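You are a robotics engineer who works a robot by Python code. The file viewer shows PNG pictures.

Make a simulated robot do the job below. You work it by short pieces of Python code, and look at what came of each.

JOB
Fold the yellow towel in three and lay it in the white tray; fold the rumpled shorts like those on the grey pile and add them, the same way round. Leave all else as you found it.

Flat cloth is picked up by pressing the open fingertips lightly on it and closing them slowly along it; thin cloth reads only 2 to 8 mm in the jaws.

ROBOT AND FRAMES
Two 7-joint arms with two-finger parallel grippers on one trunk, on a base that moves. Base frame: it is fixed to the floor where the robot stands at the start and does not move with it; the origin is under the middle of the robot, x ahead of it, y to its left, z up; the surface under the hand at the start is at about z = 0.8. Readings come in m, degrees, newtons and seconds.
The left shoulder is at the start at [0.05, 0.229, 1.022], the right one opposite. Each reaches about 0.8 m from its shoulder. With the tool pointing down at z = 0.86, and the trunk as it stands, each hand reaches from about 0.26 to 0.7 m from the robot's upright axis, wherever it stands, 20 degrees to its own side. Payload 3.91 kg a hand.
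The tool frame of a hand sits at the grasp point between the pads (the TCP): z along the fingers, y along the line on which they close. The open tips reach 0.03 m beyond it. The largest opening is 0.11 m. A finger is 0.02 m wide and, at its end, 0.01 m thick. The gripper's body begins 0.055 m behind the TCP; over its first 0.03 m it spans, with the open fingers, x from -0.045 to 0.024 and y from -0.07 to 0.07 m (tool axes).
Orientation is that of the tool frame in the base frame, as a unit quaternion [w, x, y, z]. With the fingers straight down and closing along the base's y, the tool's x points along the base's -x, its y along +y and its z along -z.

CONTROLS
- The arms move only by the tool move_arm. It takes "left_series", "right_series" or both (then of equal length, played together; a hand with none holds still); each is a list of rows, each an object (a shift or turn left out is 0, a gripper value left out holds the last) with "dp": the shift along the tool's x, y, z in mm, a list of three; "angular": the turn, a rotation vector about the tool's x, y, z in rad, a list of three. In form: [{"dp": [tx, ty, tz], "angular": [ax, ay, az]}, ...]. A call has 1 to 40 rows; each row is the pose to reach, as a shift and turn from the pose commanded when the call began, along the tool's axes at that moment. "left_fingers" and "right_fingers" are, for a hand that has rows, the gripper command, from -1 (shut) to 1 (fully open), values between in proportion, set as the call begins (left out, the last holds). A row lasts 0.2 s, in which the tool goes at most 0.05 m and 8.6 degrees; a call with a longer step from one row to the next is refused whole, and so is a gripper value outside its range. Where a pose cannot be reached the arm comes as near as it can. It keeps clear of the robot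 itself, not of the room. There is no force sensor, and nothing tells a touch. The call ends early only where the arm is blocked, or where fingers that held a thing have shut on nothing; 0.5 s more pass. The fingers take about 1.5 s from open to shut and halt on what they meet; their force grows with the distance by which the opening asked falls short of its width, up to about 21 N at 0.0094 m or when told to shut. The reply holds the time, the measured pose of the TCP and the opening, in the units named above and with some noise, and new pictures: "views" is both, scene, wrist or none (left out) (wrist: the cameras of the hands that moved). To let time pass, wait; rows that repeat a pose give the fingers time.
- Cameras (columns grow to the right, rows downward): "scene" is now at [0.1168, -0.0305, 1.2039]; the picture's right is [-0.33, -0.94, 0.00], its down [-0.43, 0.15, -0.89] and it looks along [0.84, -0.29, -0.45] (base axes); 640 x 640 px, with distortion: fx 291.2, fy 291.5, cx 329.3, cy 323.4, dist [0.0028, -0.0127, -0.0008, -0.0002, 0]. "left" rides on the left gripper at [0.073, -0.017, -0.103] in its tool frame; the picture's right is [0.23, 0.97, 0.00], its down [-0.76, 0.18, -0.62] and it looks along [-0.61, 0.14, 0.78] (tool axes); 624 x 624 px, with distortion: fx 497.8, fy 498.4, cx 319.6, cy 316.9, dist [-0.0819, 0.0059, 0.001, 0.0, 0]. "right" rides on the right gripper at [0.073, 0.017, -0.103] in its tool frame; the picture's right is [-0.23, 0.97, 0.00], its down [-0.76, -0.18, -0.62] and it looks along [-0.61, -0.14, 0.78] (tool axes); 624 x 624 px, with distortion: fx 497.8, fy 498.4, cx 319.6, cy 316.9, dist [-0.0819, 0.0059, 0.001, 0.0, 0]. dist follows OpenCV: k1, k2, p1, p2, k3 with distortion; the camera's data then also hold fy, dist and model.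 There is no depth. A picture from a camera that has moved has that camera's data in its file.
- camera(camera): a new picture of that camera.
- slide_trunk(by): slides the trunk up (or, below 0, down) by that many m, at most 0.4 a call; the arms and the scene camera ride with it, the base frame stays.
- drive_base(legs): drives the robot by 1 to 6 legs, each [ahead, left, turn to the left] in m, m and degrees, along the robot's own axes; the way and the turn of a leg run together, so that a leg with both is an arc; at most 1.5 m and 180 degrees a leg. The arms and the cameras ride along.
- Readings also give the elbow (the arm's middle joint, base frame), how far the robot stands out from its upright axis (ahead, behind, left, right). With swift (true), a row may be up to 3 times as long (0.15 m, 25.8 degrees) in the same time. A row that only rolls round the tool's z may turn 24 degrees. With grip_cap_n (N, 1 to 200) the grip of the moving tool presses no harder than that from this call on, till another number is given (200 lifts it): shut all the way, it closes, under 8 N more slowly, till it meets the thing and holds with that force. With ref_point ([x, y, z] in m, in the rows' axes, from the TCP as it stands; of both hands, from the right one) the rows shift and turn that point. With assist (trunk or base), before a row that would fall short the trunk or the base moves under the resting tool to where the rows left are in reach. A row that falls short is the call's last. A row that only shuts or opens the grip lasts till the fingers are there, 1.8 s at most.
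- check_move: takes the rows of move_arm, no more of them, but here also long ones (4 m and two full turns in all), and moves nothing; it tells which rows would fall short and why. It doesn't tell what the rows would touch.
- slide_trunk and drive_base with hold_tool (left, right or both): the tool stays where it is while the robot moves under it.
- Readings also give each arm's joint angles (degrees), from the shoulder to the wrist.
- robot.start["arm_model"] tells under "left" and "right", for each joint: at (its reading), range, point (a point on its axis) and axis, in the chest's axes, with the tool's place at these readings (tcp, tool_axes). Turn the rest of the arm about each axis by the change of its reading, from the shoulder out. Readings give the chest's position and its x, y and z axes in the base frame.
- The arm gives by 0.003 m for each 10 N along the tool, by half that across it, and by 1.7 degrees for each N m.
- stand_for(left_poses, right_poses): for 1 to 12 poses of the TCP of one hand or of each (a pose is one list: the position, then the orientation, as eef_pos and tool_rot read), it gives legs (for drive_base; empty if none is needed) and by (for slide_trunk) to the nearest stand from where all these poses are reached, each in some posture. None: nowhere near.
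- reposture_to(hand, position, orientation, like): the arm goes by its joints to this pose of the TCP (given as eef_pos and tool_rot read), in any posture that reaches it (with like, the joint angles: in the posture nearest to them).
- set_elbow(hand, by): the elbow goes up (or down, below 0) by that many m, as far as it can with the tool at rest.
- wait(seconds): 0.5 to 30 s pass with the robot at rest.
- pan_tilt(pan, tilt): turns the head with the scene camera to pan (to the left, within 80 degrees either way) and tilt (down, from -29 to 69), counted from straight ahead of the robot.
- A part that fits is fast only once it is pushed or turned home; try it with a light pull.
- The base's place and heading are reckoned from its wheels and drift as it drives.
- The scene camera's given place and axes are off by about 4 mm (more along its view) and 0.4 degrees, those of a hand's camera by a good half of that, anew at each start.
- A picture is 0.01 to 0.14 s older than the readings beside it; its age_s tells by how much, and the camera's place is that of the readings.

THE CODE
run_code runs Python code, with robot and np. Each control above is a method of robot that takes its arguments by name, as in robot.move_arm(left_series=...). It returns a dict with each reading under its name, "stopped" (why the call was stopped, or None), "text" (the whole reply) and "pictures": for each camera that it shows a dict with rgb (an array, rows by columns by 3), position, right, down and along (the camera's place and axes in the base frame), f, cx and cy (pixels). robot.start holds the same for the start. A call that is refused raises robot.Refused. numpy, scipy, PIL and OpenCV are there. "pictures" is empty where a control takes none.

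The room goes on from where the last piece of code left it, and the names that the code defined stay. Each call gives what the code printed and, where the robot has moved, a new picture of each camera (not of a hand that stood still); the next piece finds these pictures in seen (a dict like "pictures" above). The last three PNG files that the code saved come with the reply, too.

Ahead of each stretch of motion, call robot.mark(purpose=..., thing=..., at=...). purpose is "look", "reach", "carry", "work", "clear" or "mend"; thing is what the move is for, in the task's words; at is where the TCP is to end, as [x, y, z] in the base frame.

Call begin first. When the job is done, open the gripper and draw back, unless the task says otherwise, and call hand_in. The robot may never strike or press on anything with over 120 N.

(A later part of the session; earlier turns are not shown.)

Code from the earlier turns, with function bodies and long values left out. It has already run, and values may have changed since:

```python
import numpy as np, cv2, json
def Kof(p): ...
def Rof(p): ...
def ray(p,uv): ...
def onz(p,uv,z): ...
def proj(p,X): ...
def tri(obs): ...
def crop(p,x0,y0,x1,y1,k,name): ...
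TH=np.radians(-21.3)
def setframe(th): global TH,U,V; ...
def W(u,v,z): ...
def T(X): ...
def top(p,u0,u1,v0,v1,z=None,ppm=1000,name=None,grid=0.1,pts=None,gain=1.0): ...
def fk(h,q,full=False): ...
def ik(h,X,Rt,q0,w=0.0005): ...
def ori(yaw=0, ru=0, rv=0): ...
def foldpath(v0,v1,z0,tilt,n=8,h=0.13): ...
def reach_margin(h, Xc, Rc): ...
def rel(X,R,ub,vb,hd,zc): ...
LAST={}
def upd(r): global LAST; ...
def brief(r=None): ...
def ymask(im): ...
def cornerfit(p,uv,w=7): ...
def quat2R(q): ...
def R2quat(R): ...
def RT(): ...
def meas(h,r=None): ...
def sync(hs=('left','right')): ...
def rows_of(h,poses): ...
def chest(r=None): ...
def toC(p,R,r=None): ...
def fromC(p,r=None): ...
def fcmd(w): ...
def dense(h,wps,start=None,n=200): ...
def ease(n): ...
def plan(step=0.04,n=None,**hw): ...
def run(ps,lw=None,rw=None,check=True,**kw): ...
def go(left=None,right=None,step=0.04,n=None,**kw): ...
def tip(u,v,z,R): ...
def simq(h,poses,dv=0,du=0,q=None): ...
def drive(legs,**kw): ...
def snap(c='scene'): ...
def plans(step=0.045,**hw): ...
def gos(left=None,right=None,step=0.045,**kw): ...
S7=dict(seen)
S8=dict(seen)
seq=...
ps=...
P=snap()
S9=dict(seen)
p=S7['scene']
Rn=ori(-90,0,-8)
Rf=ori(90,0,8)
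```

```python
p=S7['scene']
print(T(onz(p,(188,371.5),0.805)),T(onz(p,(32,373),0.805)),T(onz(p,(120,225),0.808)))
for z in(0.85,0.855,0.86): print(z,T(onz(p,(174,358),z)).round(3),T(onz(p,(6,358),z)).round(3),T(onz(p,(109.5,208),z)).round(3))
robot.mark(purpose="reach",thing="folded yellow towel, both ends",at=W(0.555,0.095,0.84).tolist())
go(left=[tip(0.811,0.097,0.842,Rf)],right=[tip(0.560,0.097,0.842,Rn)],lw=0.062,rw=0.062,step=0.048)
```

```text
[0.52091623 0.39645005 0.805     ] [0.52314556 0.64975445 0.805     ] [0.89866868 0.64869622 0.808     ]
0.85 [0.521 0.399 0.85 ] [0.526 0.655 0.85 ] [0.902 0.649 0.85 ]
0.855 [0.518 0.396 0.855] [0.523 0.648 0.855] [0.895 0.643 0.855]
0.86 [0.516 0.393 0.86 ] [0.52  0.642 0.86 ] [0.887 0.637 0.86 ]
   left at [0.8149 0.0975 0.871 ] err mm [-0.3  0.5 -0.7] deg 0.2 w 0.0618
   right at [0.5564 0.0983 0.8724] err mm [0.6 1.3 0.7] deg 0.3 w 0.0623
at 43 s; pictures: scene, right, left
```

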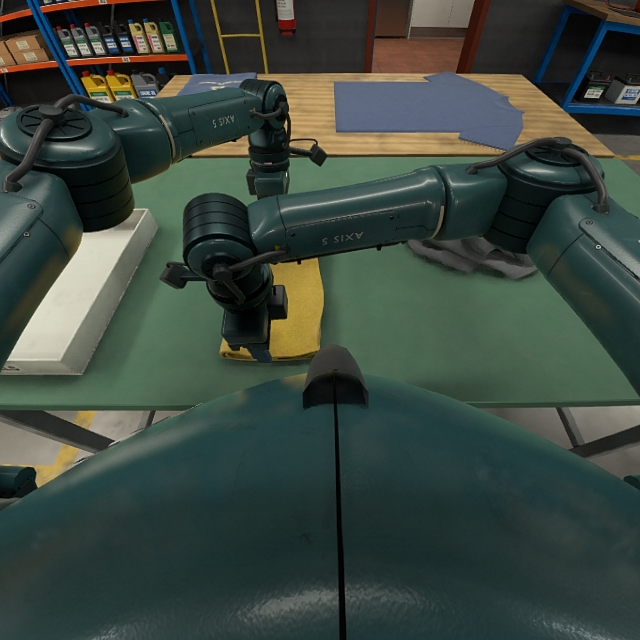

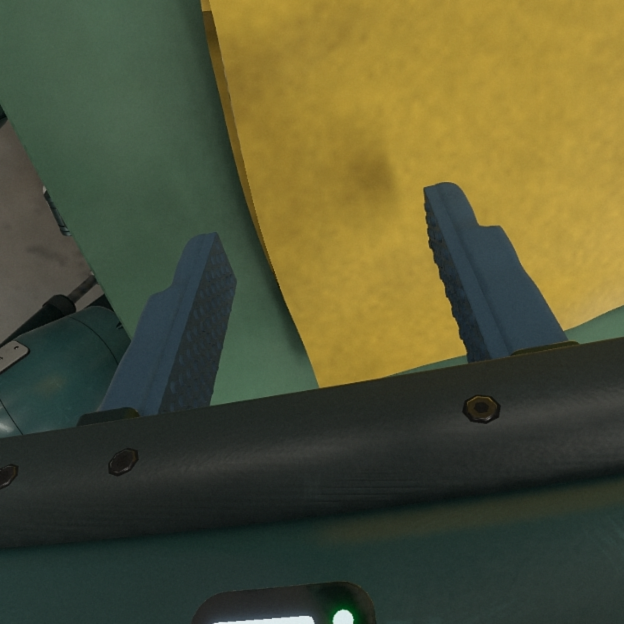

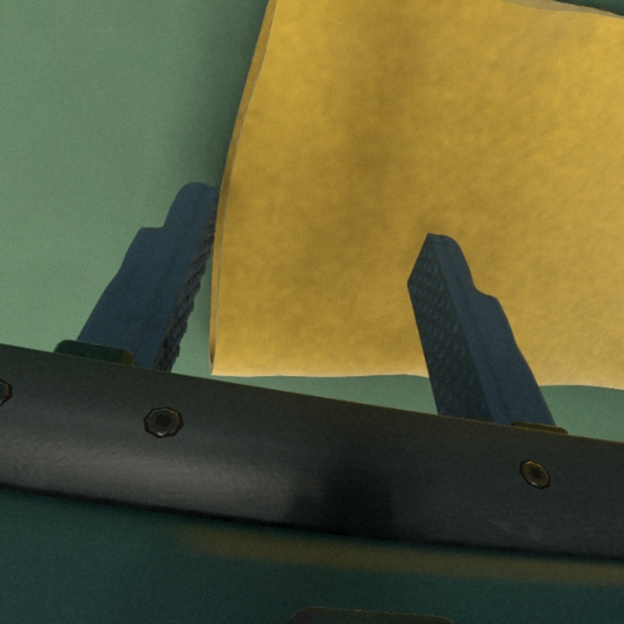

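```python
S10=dict(seen)
eR=np.array([T(onz(S10['right'],uv,0.807)) for uv in [(218,100),(236,170),(254,222)]]);print(eR.round(4))
eL=np.array([T(onz(S10['left'],uv,0.807)) for uv in [(244,90),(228,150),(218,200)]]);print(eL.round(4))
un=np.interp(0.097,eR[::-1,1],eR[::-1,0]);uf=np.interp(0.097,eL[:,1],eL[:,0]);print(un,uf)
uN=un-0.004+0.031;uF=uf+0.004-0.031
r=go(left=[tip(uF,0.097,0.8085,Rf)],right=[tip(uN,0.097,0.8085,Rn)],n=3)
```

```text
[[0.5411 0.1363 0.807 ]
 [0.5392 0.1125 0.807 ]
 [0.5392 0.0917 0.807 ]]
[[0.8371 0.0684 0.807 ]
 [0.8395 0.0886 0.807 ]
 [0.8407 0.1074 0.807 ]]
0.5392080384466964 0.8400301339440941
   left at [0.8172 0.0977 0.8383] err mm [0.  0.7 0.1] deg 0.1 w 0.0618
   right at [0.5614 0.0978 0.8395] err mm [-0.6  0.8  1.3] deg 0.3 w 0.0623
at 44 s; pictures: scene, right, left
```

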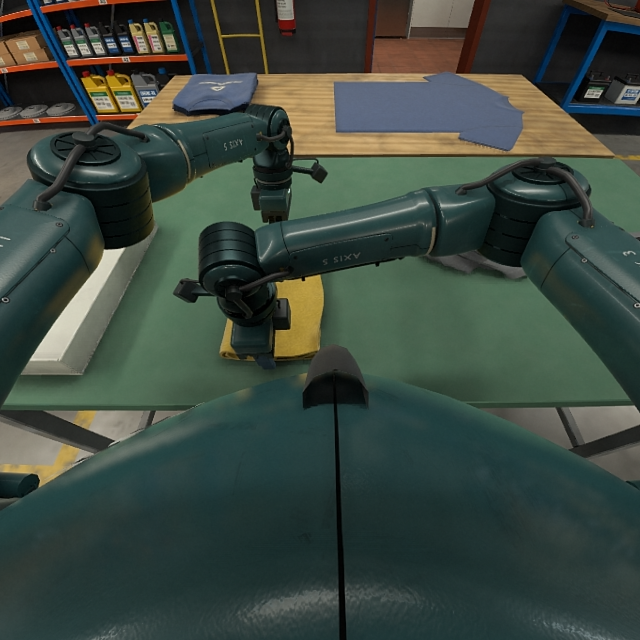

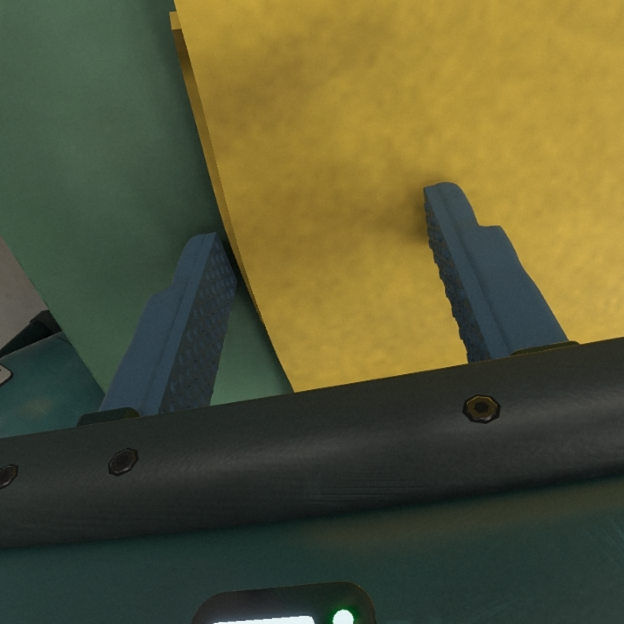

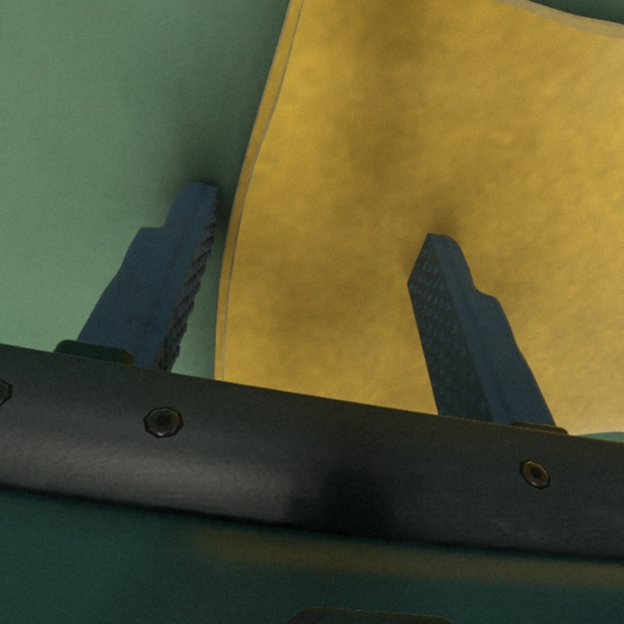

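```python
go(left=[tip(uF,0.097,0.8058,Rf)],right=[tip(uN,0.097,0.8068,Rn)],n=1)
robot.mark(purpose="reach",thing="folded yellow towel, pinch both ends",at=W(uN+0.016,0.097,0.838).tolist())
r=run({'left':[tip(uF-d,0.097,0.8058+d*0.07,Rf) for d in(0.012,0.019,0.020,0.020)],'right':[tip(uN+d,0.097,0.8068+d*0.07,Rn) for d in(0.012,0.019,0.020,0.020)]},lw=0,rw=0)
```

```text
left at [0.8171 0.0978 0.836 ] err mm [-0.1  0.8  0.5] deg 0.1 w 0.0618
   right at [0.5619 0.0978 0.8379] err mm [-0.2  0.8  1.4] deg 0.3 w 0.0623
   left at [0.7953 0.0969 0.8393] err mm [-1.9 -0.1  2.4] deg 0.7 w 0.0132
   right at [0.5847 0.0978 0.8408] err mm [2.7 0.8 2.9] deg 0.5 w 0.0132
at 47 s; pictures: scene, right, left
```

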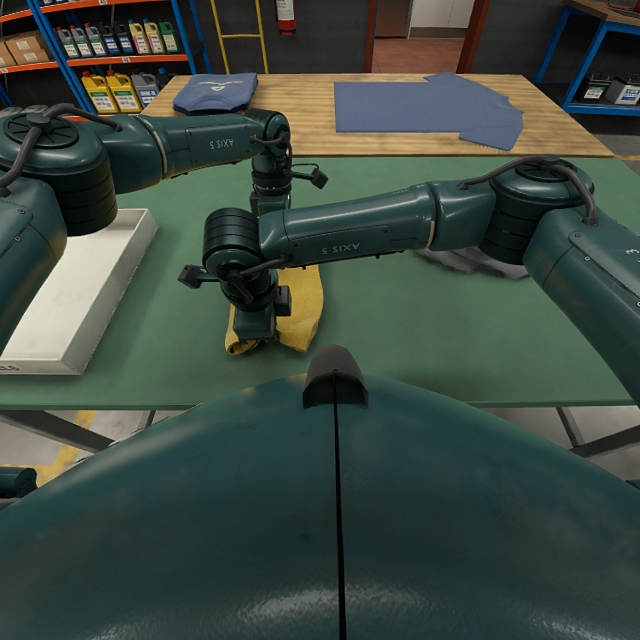

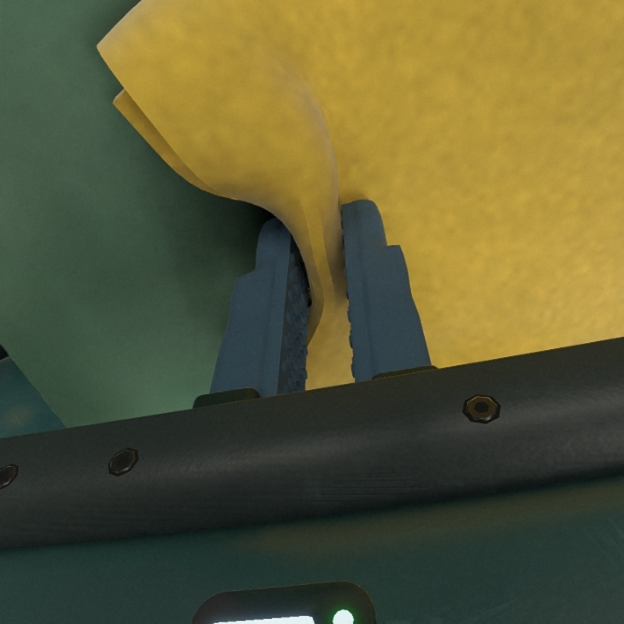

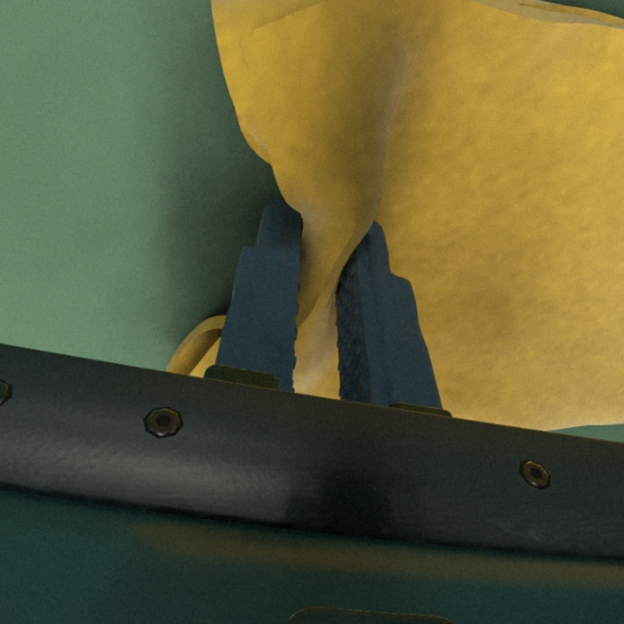

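```python
def simat(h,poses,ub,vb,hd,zc=None,q=None):
    q=np.array(LAST[h+'_joint angles']) if q is None else np.array(q,float); zc=zc or LAST['chest position'][2]; out=[]
    for p,R in poses:
        q,ep,er=ik(h,*rel(np.array(p),R,ub,vb,hd,zc),q); out.append(round(ep+3*er))
    return out,q.round()
for st in((0.215,0.32,0),(0.215,0.32,8),(0.22,0.31,8),(0.22,0.33,5)):
    print(st,simat('left',[tip(0.81,0.52,0.93,ori(90)),tip(0.81,0.52,0.815,ori(90)),tip(0.835,0.52,0.83,ori(90)),tip(0.82,0.52,0.92,ori(90))],*st),
      simat('right',[tip(0.606,0.52,0.93,ori(-90)),tip(0.606,0.52,0.815,ori(-90)),tip(0.58,0.52,0.83,ori(-90)),tip(0.58,0.5,0.92,ori(-90))],*st))
robot.mark(purpose="carry",thing="folded yellow towel to the white tray",at=W(0.606,0.52,0.845).tolist())
go(left=[tip(0.790,0.098,0.85,ori(90,0,5)),tip(0.79,0.12,0.935,ori(90))],right=[tip(0.589,0.098,0.85,ori(-90,0,-5)),tip(0.589,0.12,0.935,ori(-90))],step=0.035)
```

```text
(0.215, 0.32, 0) ([0, 0, 0, 0], array([ 105.,   23., -111.,   56.,  -70.,   85.,  -60.])) ([5, 5, 1, 0], array([ 91., -18., -82.,  71., -91.,  98.,  -1.]))
(0.215, 0.32, 8) ([0, 0, 0, 0], array([ 101.,    6., -110.,   38.,  -68.,   88.,  -69.])) ([0, 0, 0, 0], array([ 92.,  -7., -83.,  80., -90.,  97.,   6.]))
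(0.22, 0.31, 8) ([0, 0, 0, 0], array([ 102.,    9., -110.,   41.,  -69.,   87.,  -68.])) ([0, 0, 0, 0], array([ 92.,  -9., -83.,  78., -90.,  97.,   6.]))
(0.22, 0.33, 5) ([0, 0, 0, 0], array([ 103.,   13., -110.,   48.,  -69.,   86.,  -63.])) ([0, 0, 0, 0], array([ 91.,  -9., -82.,  80., -90.,  97.,   5.]))
   left at [0.7883 0.1199 0.9634] err mm [-1.7 -0.1 -1.6] deg 0.6 w 0.0117
   right at [0.59   0.1209 0.9667] err mm [1.  0.9 1.7] deg 0.3 w 0.0125
at 48 s; pictures: scene, right, left
```

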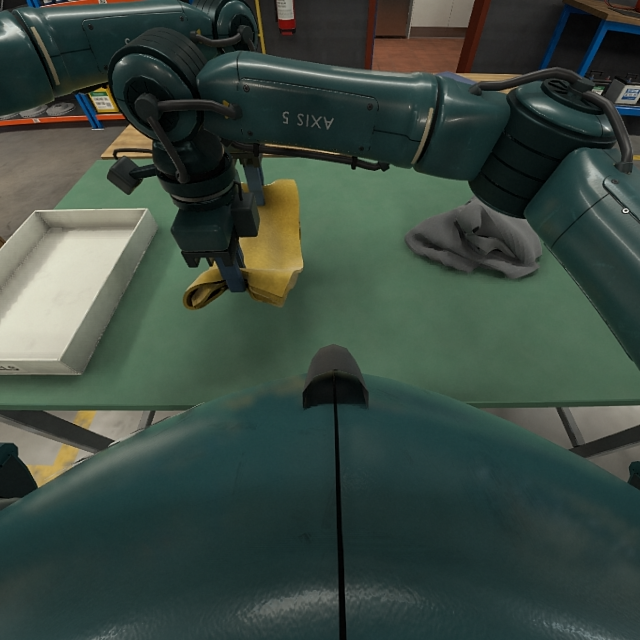

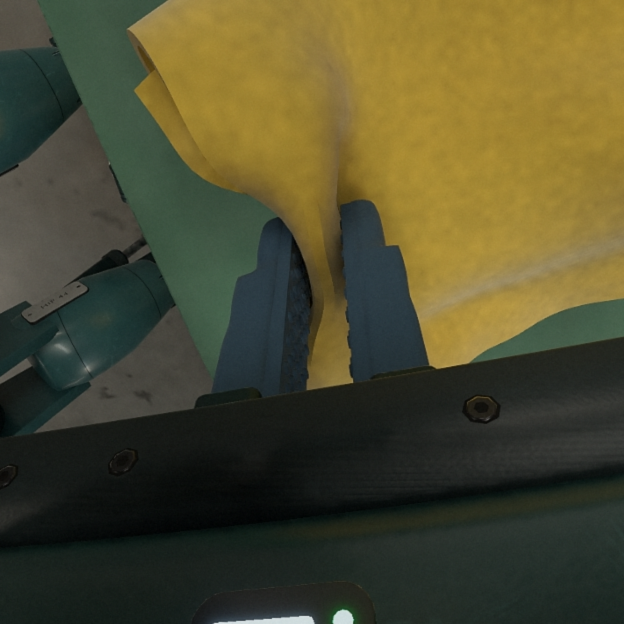

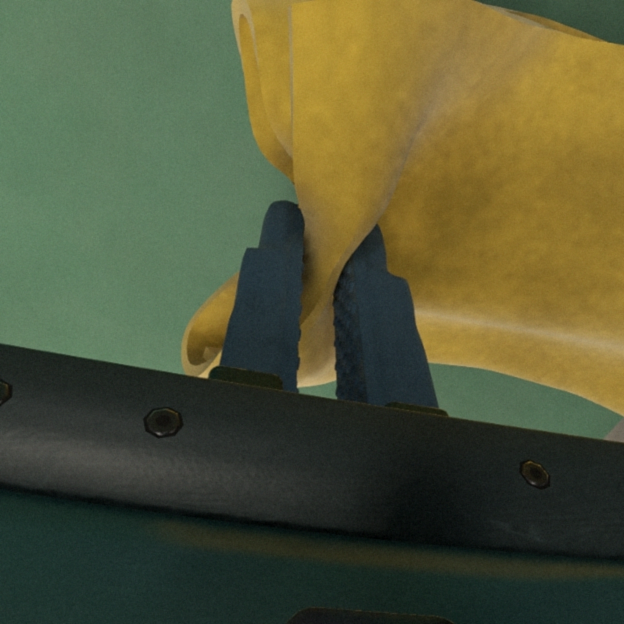

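```python
def leg_to(u,v,hd):
    x,y,h=LAST['robot x, y, heading']; tgt=W(u,v,0)[:2]; dth=np.radians(hd)+TH-np.radians(h)
    D=tgt-np.array([x,y]); a=-(np.radians(h)+dth/2); k=1 if abs(dth)<1e-6 else (dth/2)/np.sin(dth/2)
    L=k*np.array([[np.cos(a),-np.sin(a)],[np.sin(a),np.cos(a)]])@D
    return [float(L[0]),float(L[1]),float(np.degrees(dth))]
print(leg_to(0.215,0.32,7))
drive([leg_to(0.215,0.32,7)])
print(LAST['stands out'])
P=snap();top(P,0.45,1.0,0.1,0.8,ppm=1500,name='t0.png',z=0.851)
```

```text
[0.021224899193448332, 0.3112868499008075, 8.399999999999999]
t 52.3 stopped None base [0.2104 0.317 ] -14.6 chest z 1.0907
  left [0.7705 0.5174 0.9631] w 0.0114 q [106.9, 18.5, -109.7, 63.0, -69.0, 85.5, -47.9]
  right [0.5745 0.4888 0.9663] w 0.0123 q [94.0, -6.7, -82.2, 82.2, -87.1, 97.7, -1.9]
[0.63, 0.3, 0.38, 0.3]
at 53 s; pictures: scene, right, left, t0.png
```

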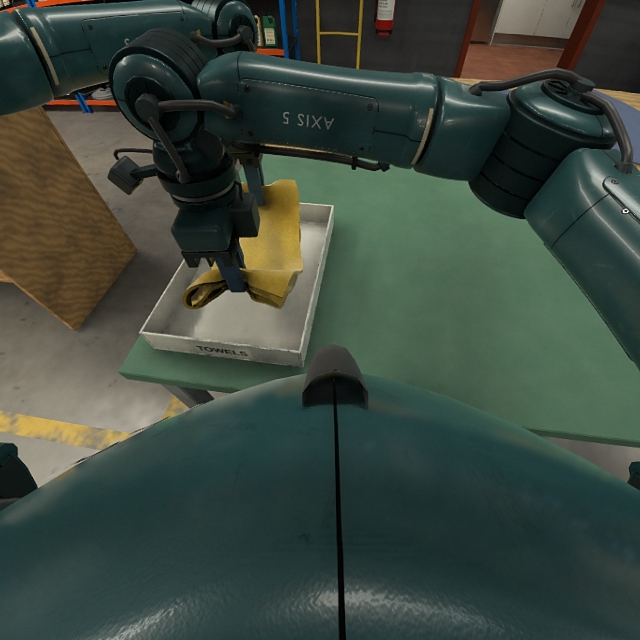

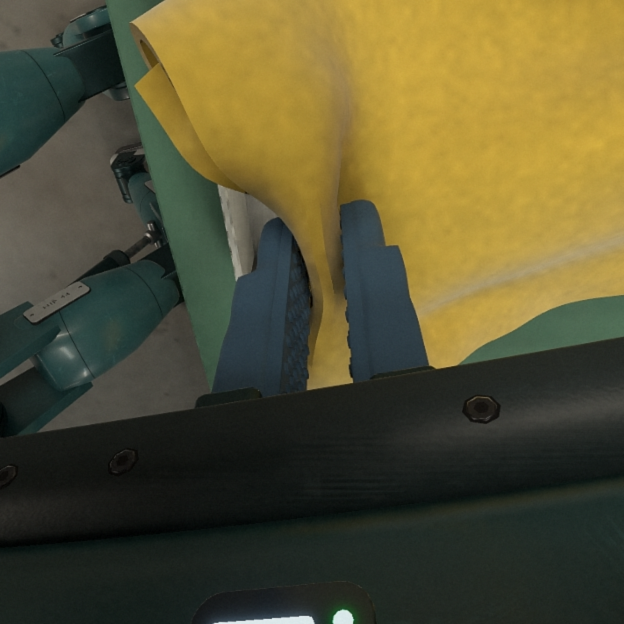

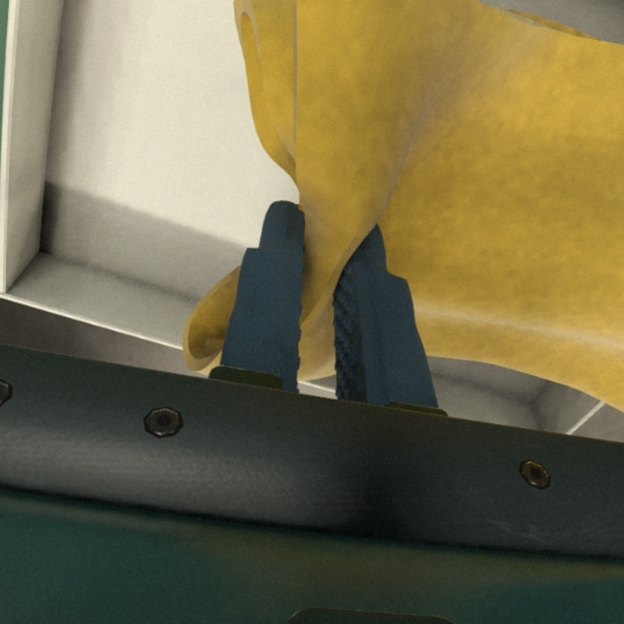

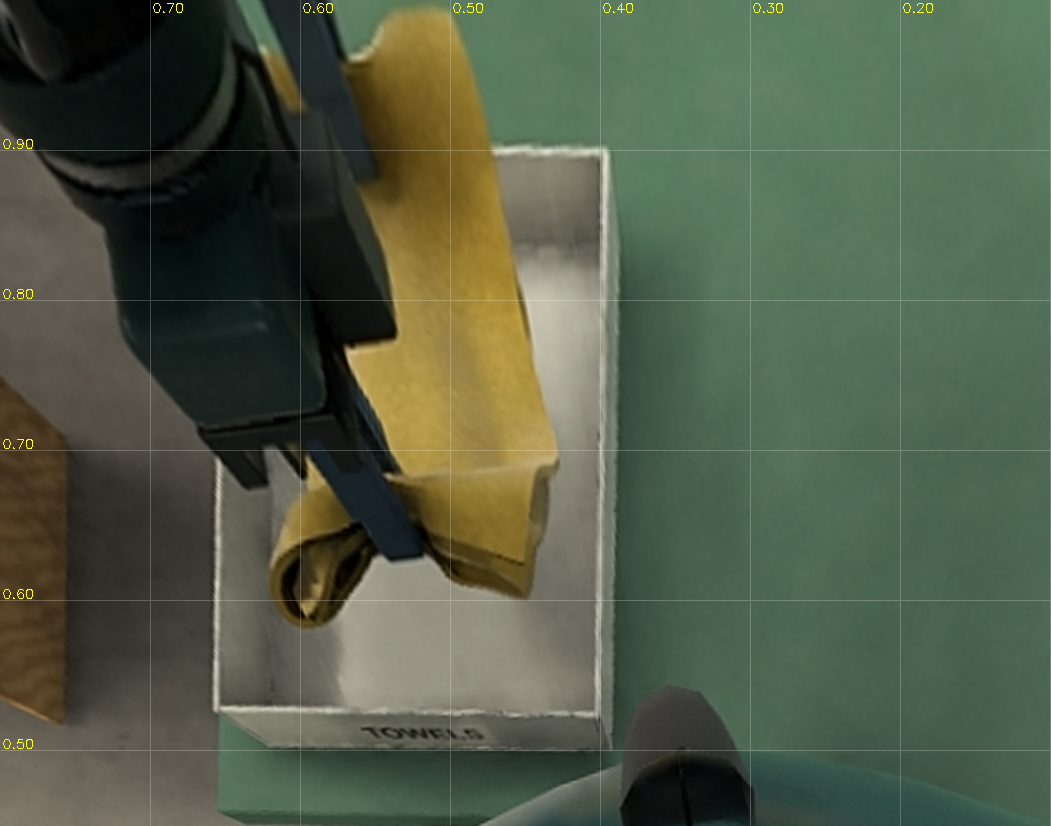

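```python
go(left=[tip(0.807,0.521,0.895,ori(90)),tip(0.810,0.521,0.816,ori(90))],right=[tip(0.609,0.521,0.895,ori(-90)),tip(0.611,0.521,0.816,ori(-90))],step=0.035)
```

```text
left at [0.8102 0.5207 0.8473] err mm [ 0.2 -0.3  1.3] deg 0.2 w 0.0117
   right at [0.6117 0.5217 0.8475] err mm [0.7 0.7 1.5] deg 0.7 w 0.0123
at 55 s; pictures: scene, right, left
```

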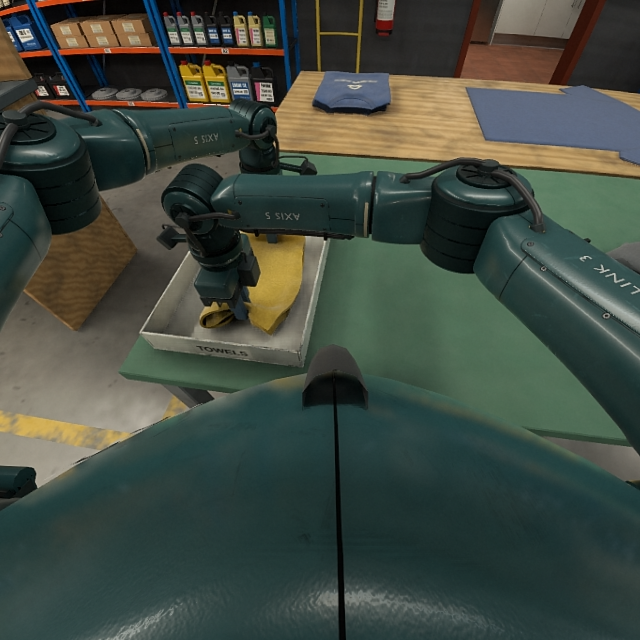

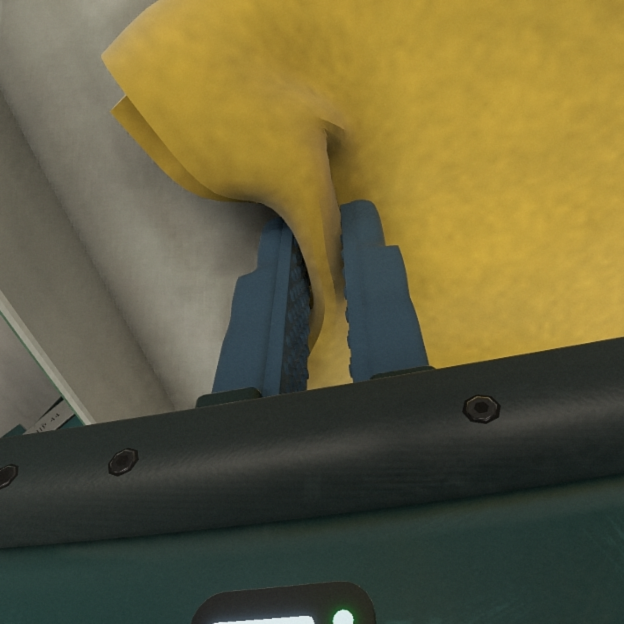

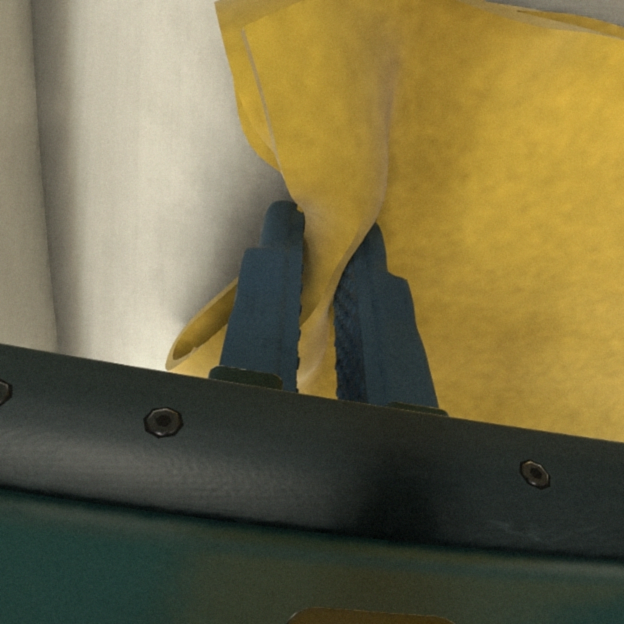

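```python
robot.mark(purpose="clear",thing="yellow towel in the tray",at=W(0.59,0.47,0.96).tolist())
seq=[(0.012,0.820),(0.021,0.821),(0.024,0.822),(0.026,0.826),(0.027,0.85),(0.027,0.885)]
ps={'left':[tip(0.810+d,0.521,z,ori(90)) for d,z in seq]+[tip(0.83,0.515,0.92,ori(85)),tip(0.825,0.51,0.935,ori(82))],
    'right':[tip(0.611-d,0.521,z,ori(-90)) for d,z in seq]+[tip(0.582,0.505,0.92,ori(-85)),tip(0.58,0.48,0.935,ori(-80))]}
r=run(ps,lw=0.06,rw=0.06)
```

```text
STOPPED stopped in row 5 (left hand): the arm was blocked (arm near the other arm); the commanded pose is now the measured one
time_s: 56.0
left_eef_pos: [0.9654, 0.1785, 0.8521]
left_tool_rot: [0.001, -0.564, 0.826, -0.001]
left_width: 0.0605
left_joint angles: [90.4, 4.3, -109.6, 30.9, -72.9, 80.3, -71.8]
left_elbow: [0.7241, 0.3529, 1.0862]
right_eef_pos: [0.7377, 0.2686, 0.852]
right_tool_rot: [0.003, 0.827, 0.563, 0.001]
right_width: 0.0598
right_joint angles: [84.1, -12.7, -92.5, 71.7, -95.4, 87.2, 1.8]
right_elbow: [0.617, -0.0061, 1.0588]
left joints allow a turn about the tool's z of: [100.0, -240.0]
right joints allow a turn about the tool's z of: [170.0, -170.0]
trunk travel left (down, up): [-0.311, 0.192]
robot x, y, heading: [0.3124, 0.2175, -14.5]
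stands out: [0.7, 0.3, 0.3, 0.3]
chest position: [0.3168, 0.2171, 1.0907]
chest axes: [[0.9684, -0.2495, 0.0], [0.2495, 0.9684, 0.0001], [0.0, -0.0001, 1.0]]
head pan, tilt: [-0.1, 55.0]
stopped in row 5 (left hand): the arm was blocked (arm near the other arm); the commanded pose is now the measured one
   left at [0.8319 0.5214 0.8521] err mm [0. 0. 0.] deg 0.0 w 0.0605
   right at [0.587  0.5213 0.852 ] err mm [0. 0. 0.] deg 0.0 w 0.0598
at 56 s; pictures: scene, right, left
```

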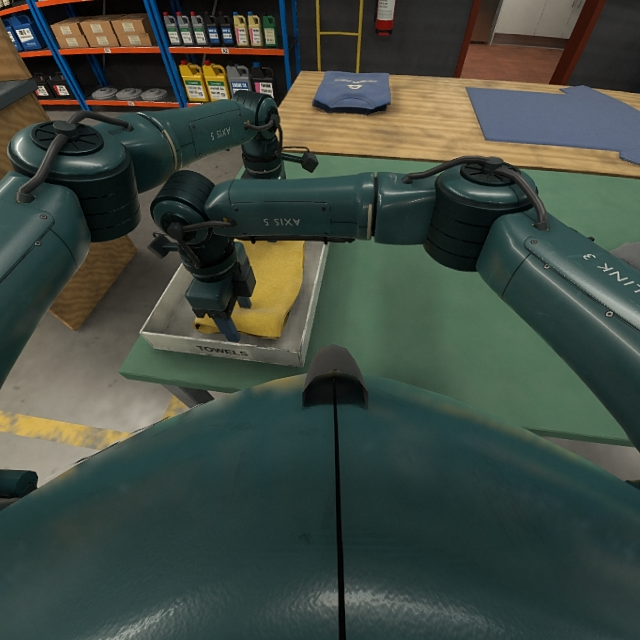

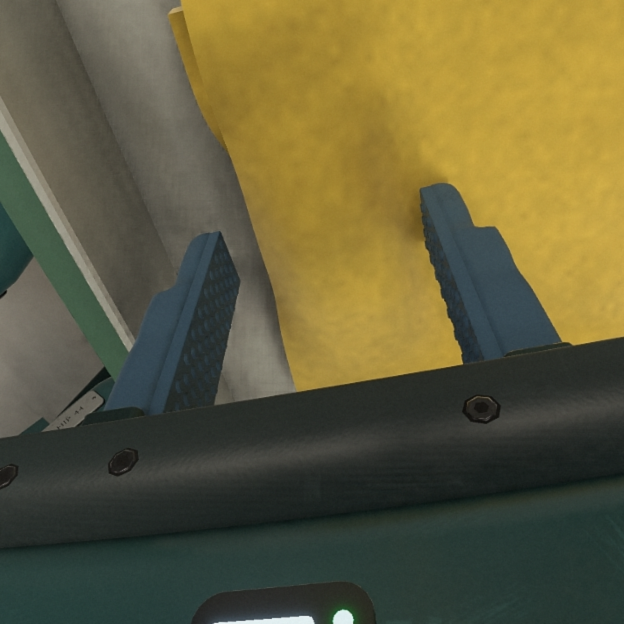

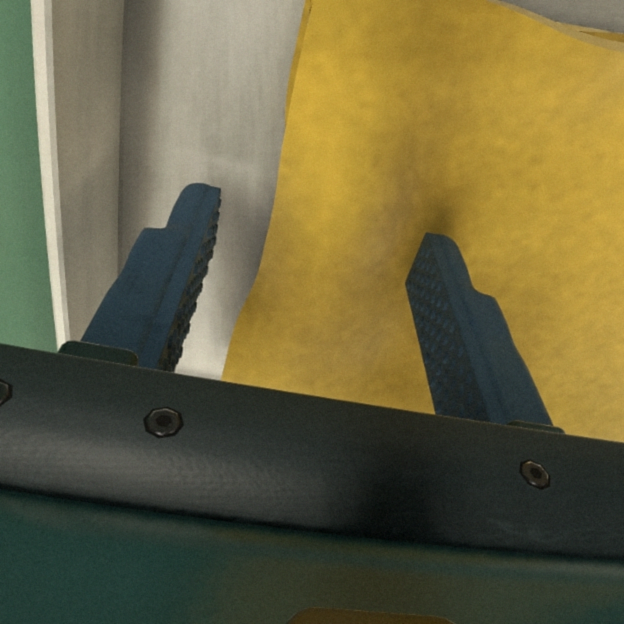

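```python
robot.mark(purpose="clear",thing="yellow towel in the tray",at=W(0.57,0.25,0.99).tolist())
r=gos(left=[tip(0.826,0.523,0.84,ori(90)),tip(0.80,0.53,0.89,ori(85)),tip(0.74,0.55,0.95,ori(60)),tip(0.64,0.57,1.0,ori(25))],
      right=[tip(0.587,0.512,0.84,ori(-90)),tip(0.585,0.47,0.89,ori(-80)),tip(0.58,0.33,0.95,ori(-45)),tip(0.60,0.10,1.0,ori(0))])
P=snap();top(P,0.45,1.0,0.1,0.8,ppm=1500,name='t0.png',z=0.82)
```

```text
left at [0.6402 0.5701 1.0303] err mm [0.2 0.1 0.3] deg 0.3 w 0.0605
   right at [0.5999 0.1002 1.0302] err mm [-0.1  0.2  0.2] deg 0.3 w 0.0598
at 60 s; pictures: scene, right, left, t0.png
```

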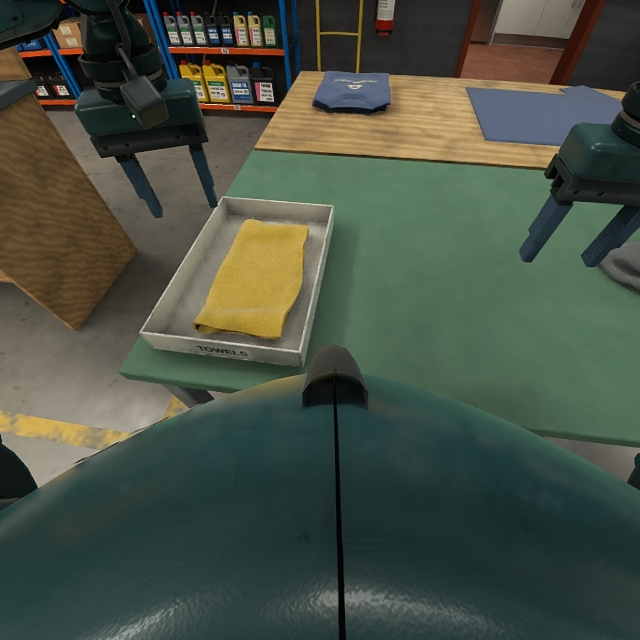

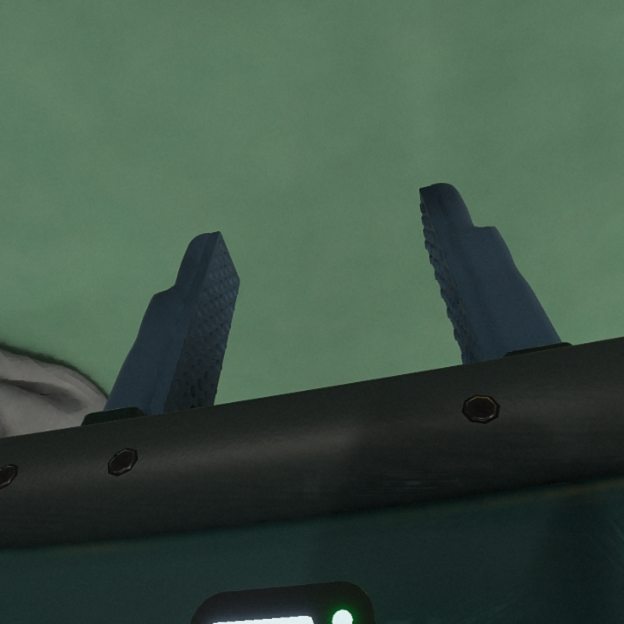

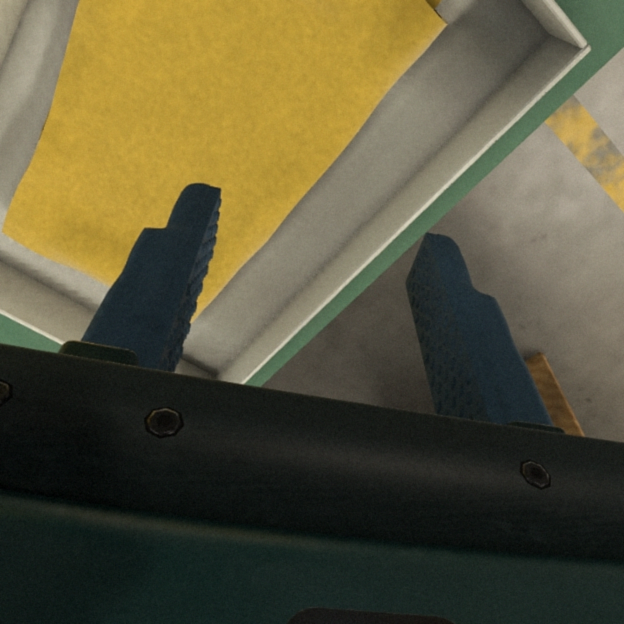

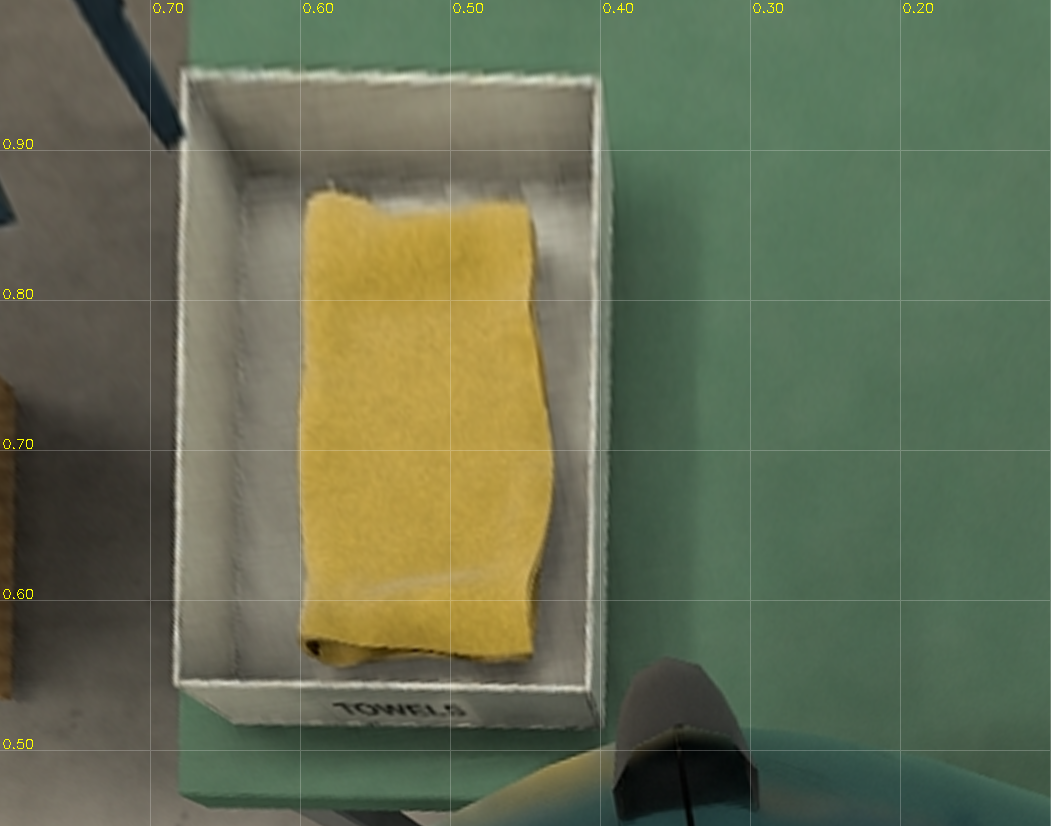

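```python
def avgsnap(c='scene',n=6):
    ps=[snap(c) for _ in range(n)];p=dict(ps[-1]);p['rgb']=np.mean([q['rgb'] for q in ps],0).round().astype(np.uint8);return p
P=avgsnap();crop(P,170,200,330,360,8,'c1.png')
```

```text
at 60 s; pictures: c1.png
```

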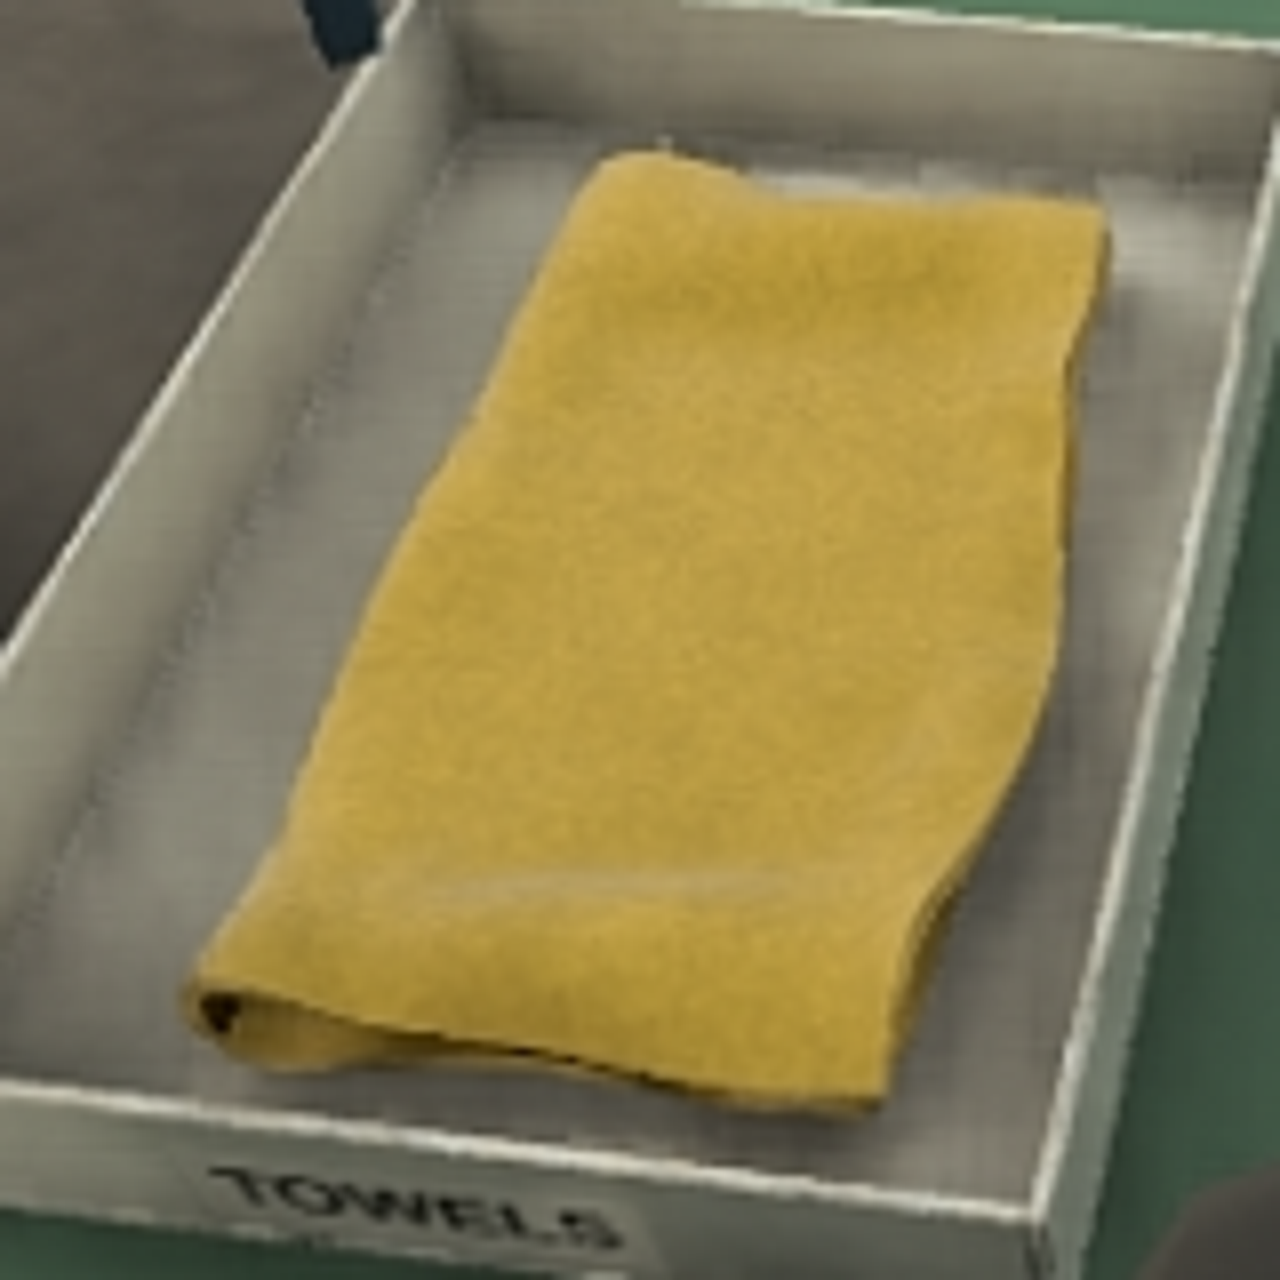

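```python
robot.mark(purpose="reach",thing="rumpled shorts",at=W(0.66,-0.15,1.03).tolist())
drive([leg_to(0.205,-0.36,-0.8)])
P=avgsnap();PS0=P
top(P,0.45,1.1,-0.95,0.0,ppm=1500,name='t0.png',z=0.83,gain=1.4)
crop(P,230,160,560,380,5,'c1.png')
```

```text
t 66.2 stopped None base [ 0.2123 -0.3611] -22.8 chest z 1.0909
  left [ 0.6734 -0.1798  1.0301] w 0.0605 q [115.7, 43.7, -100.7, 99.3, -70.6, 94.2, -107.8]
  right [ 0.5647 -0.6384  1.0303] w 0.0598 q [99.0, 64.5, -73.8, 121.5, -73.4, 108.4, -112.3]
at 66 s; pictures: scene, right, left, t0.png, c1.png
```

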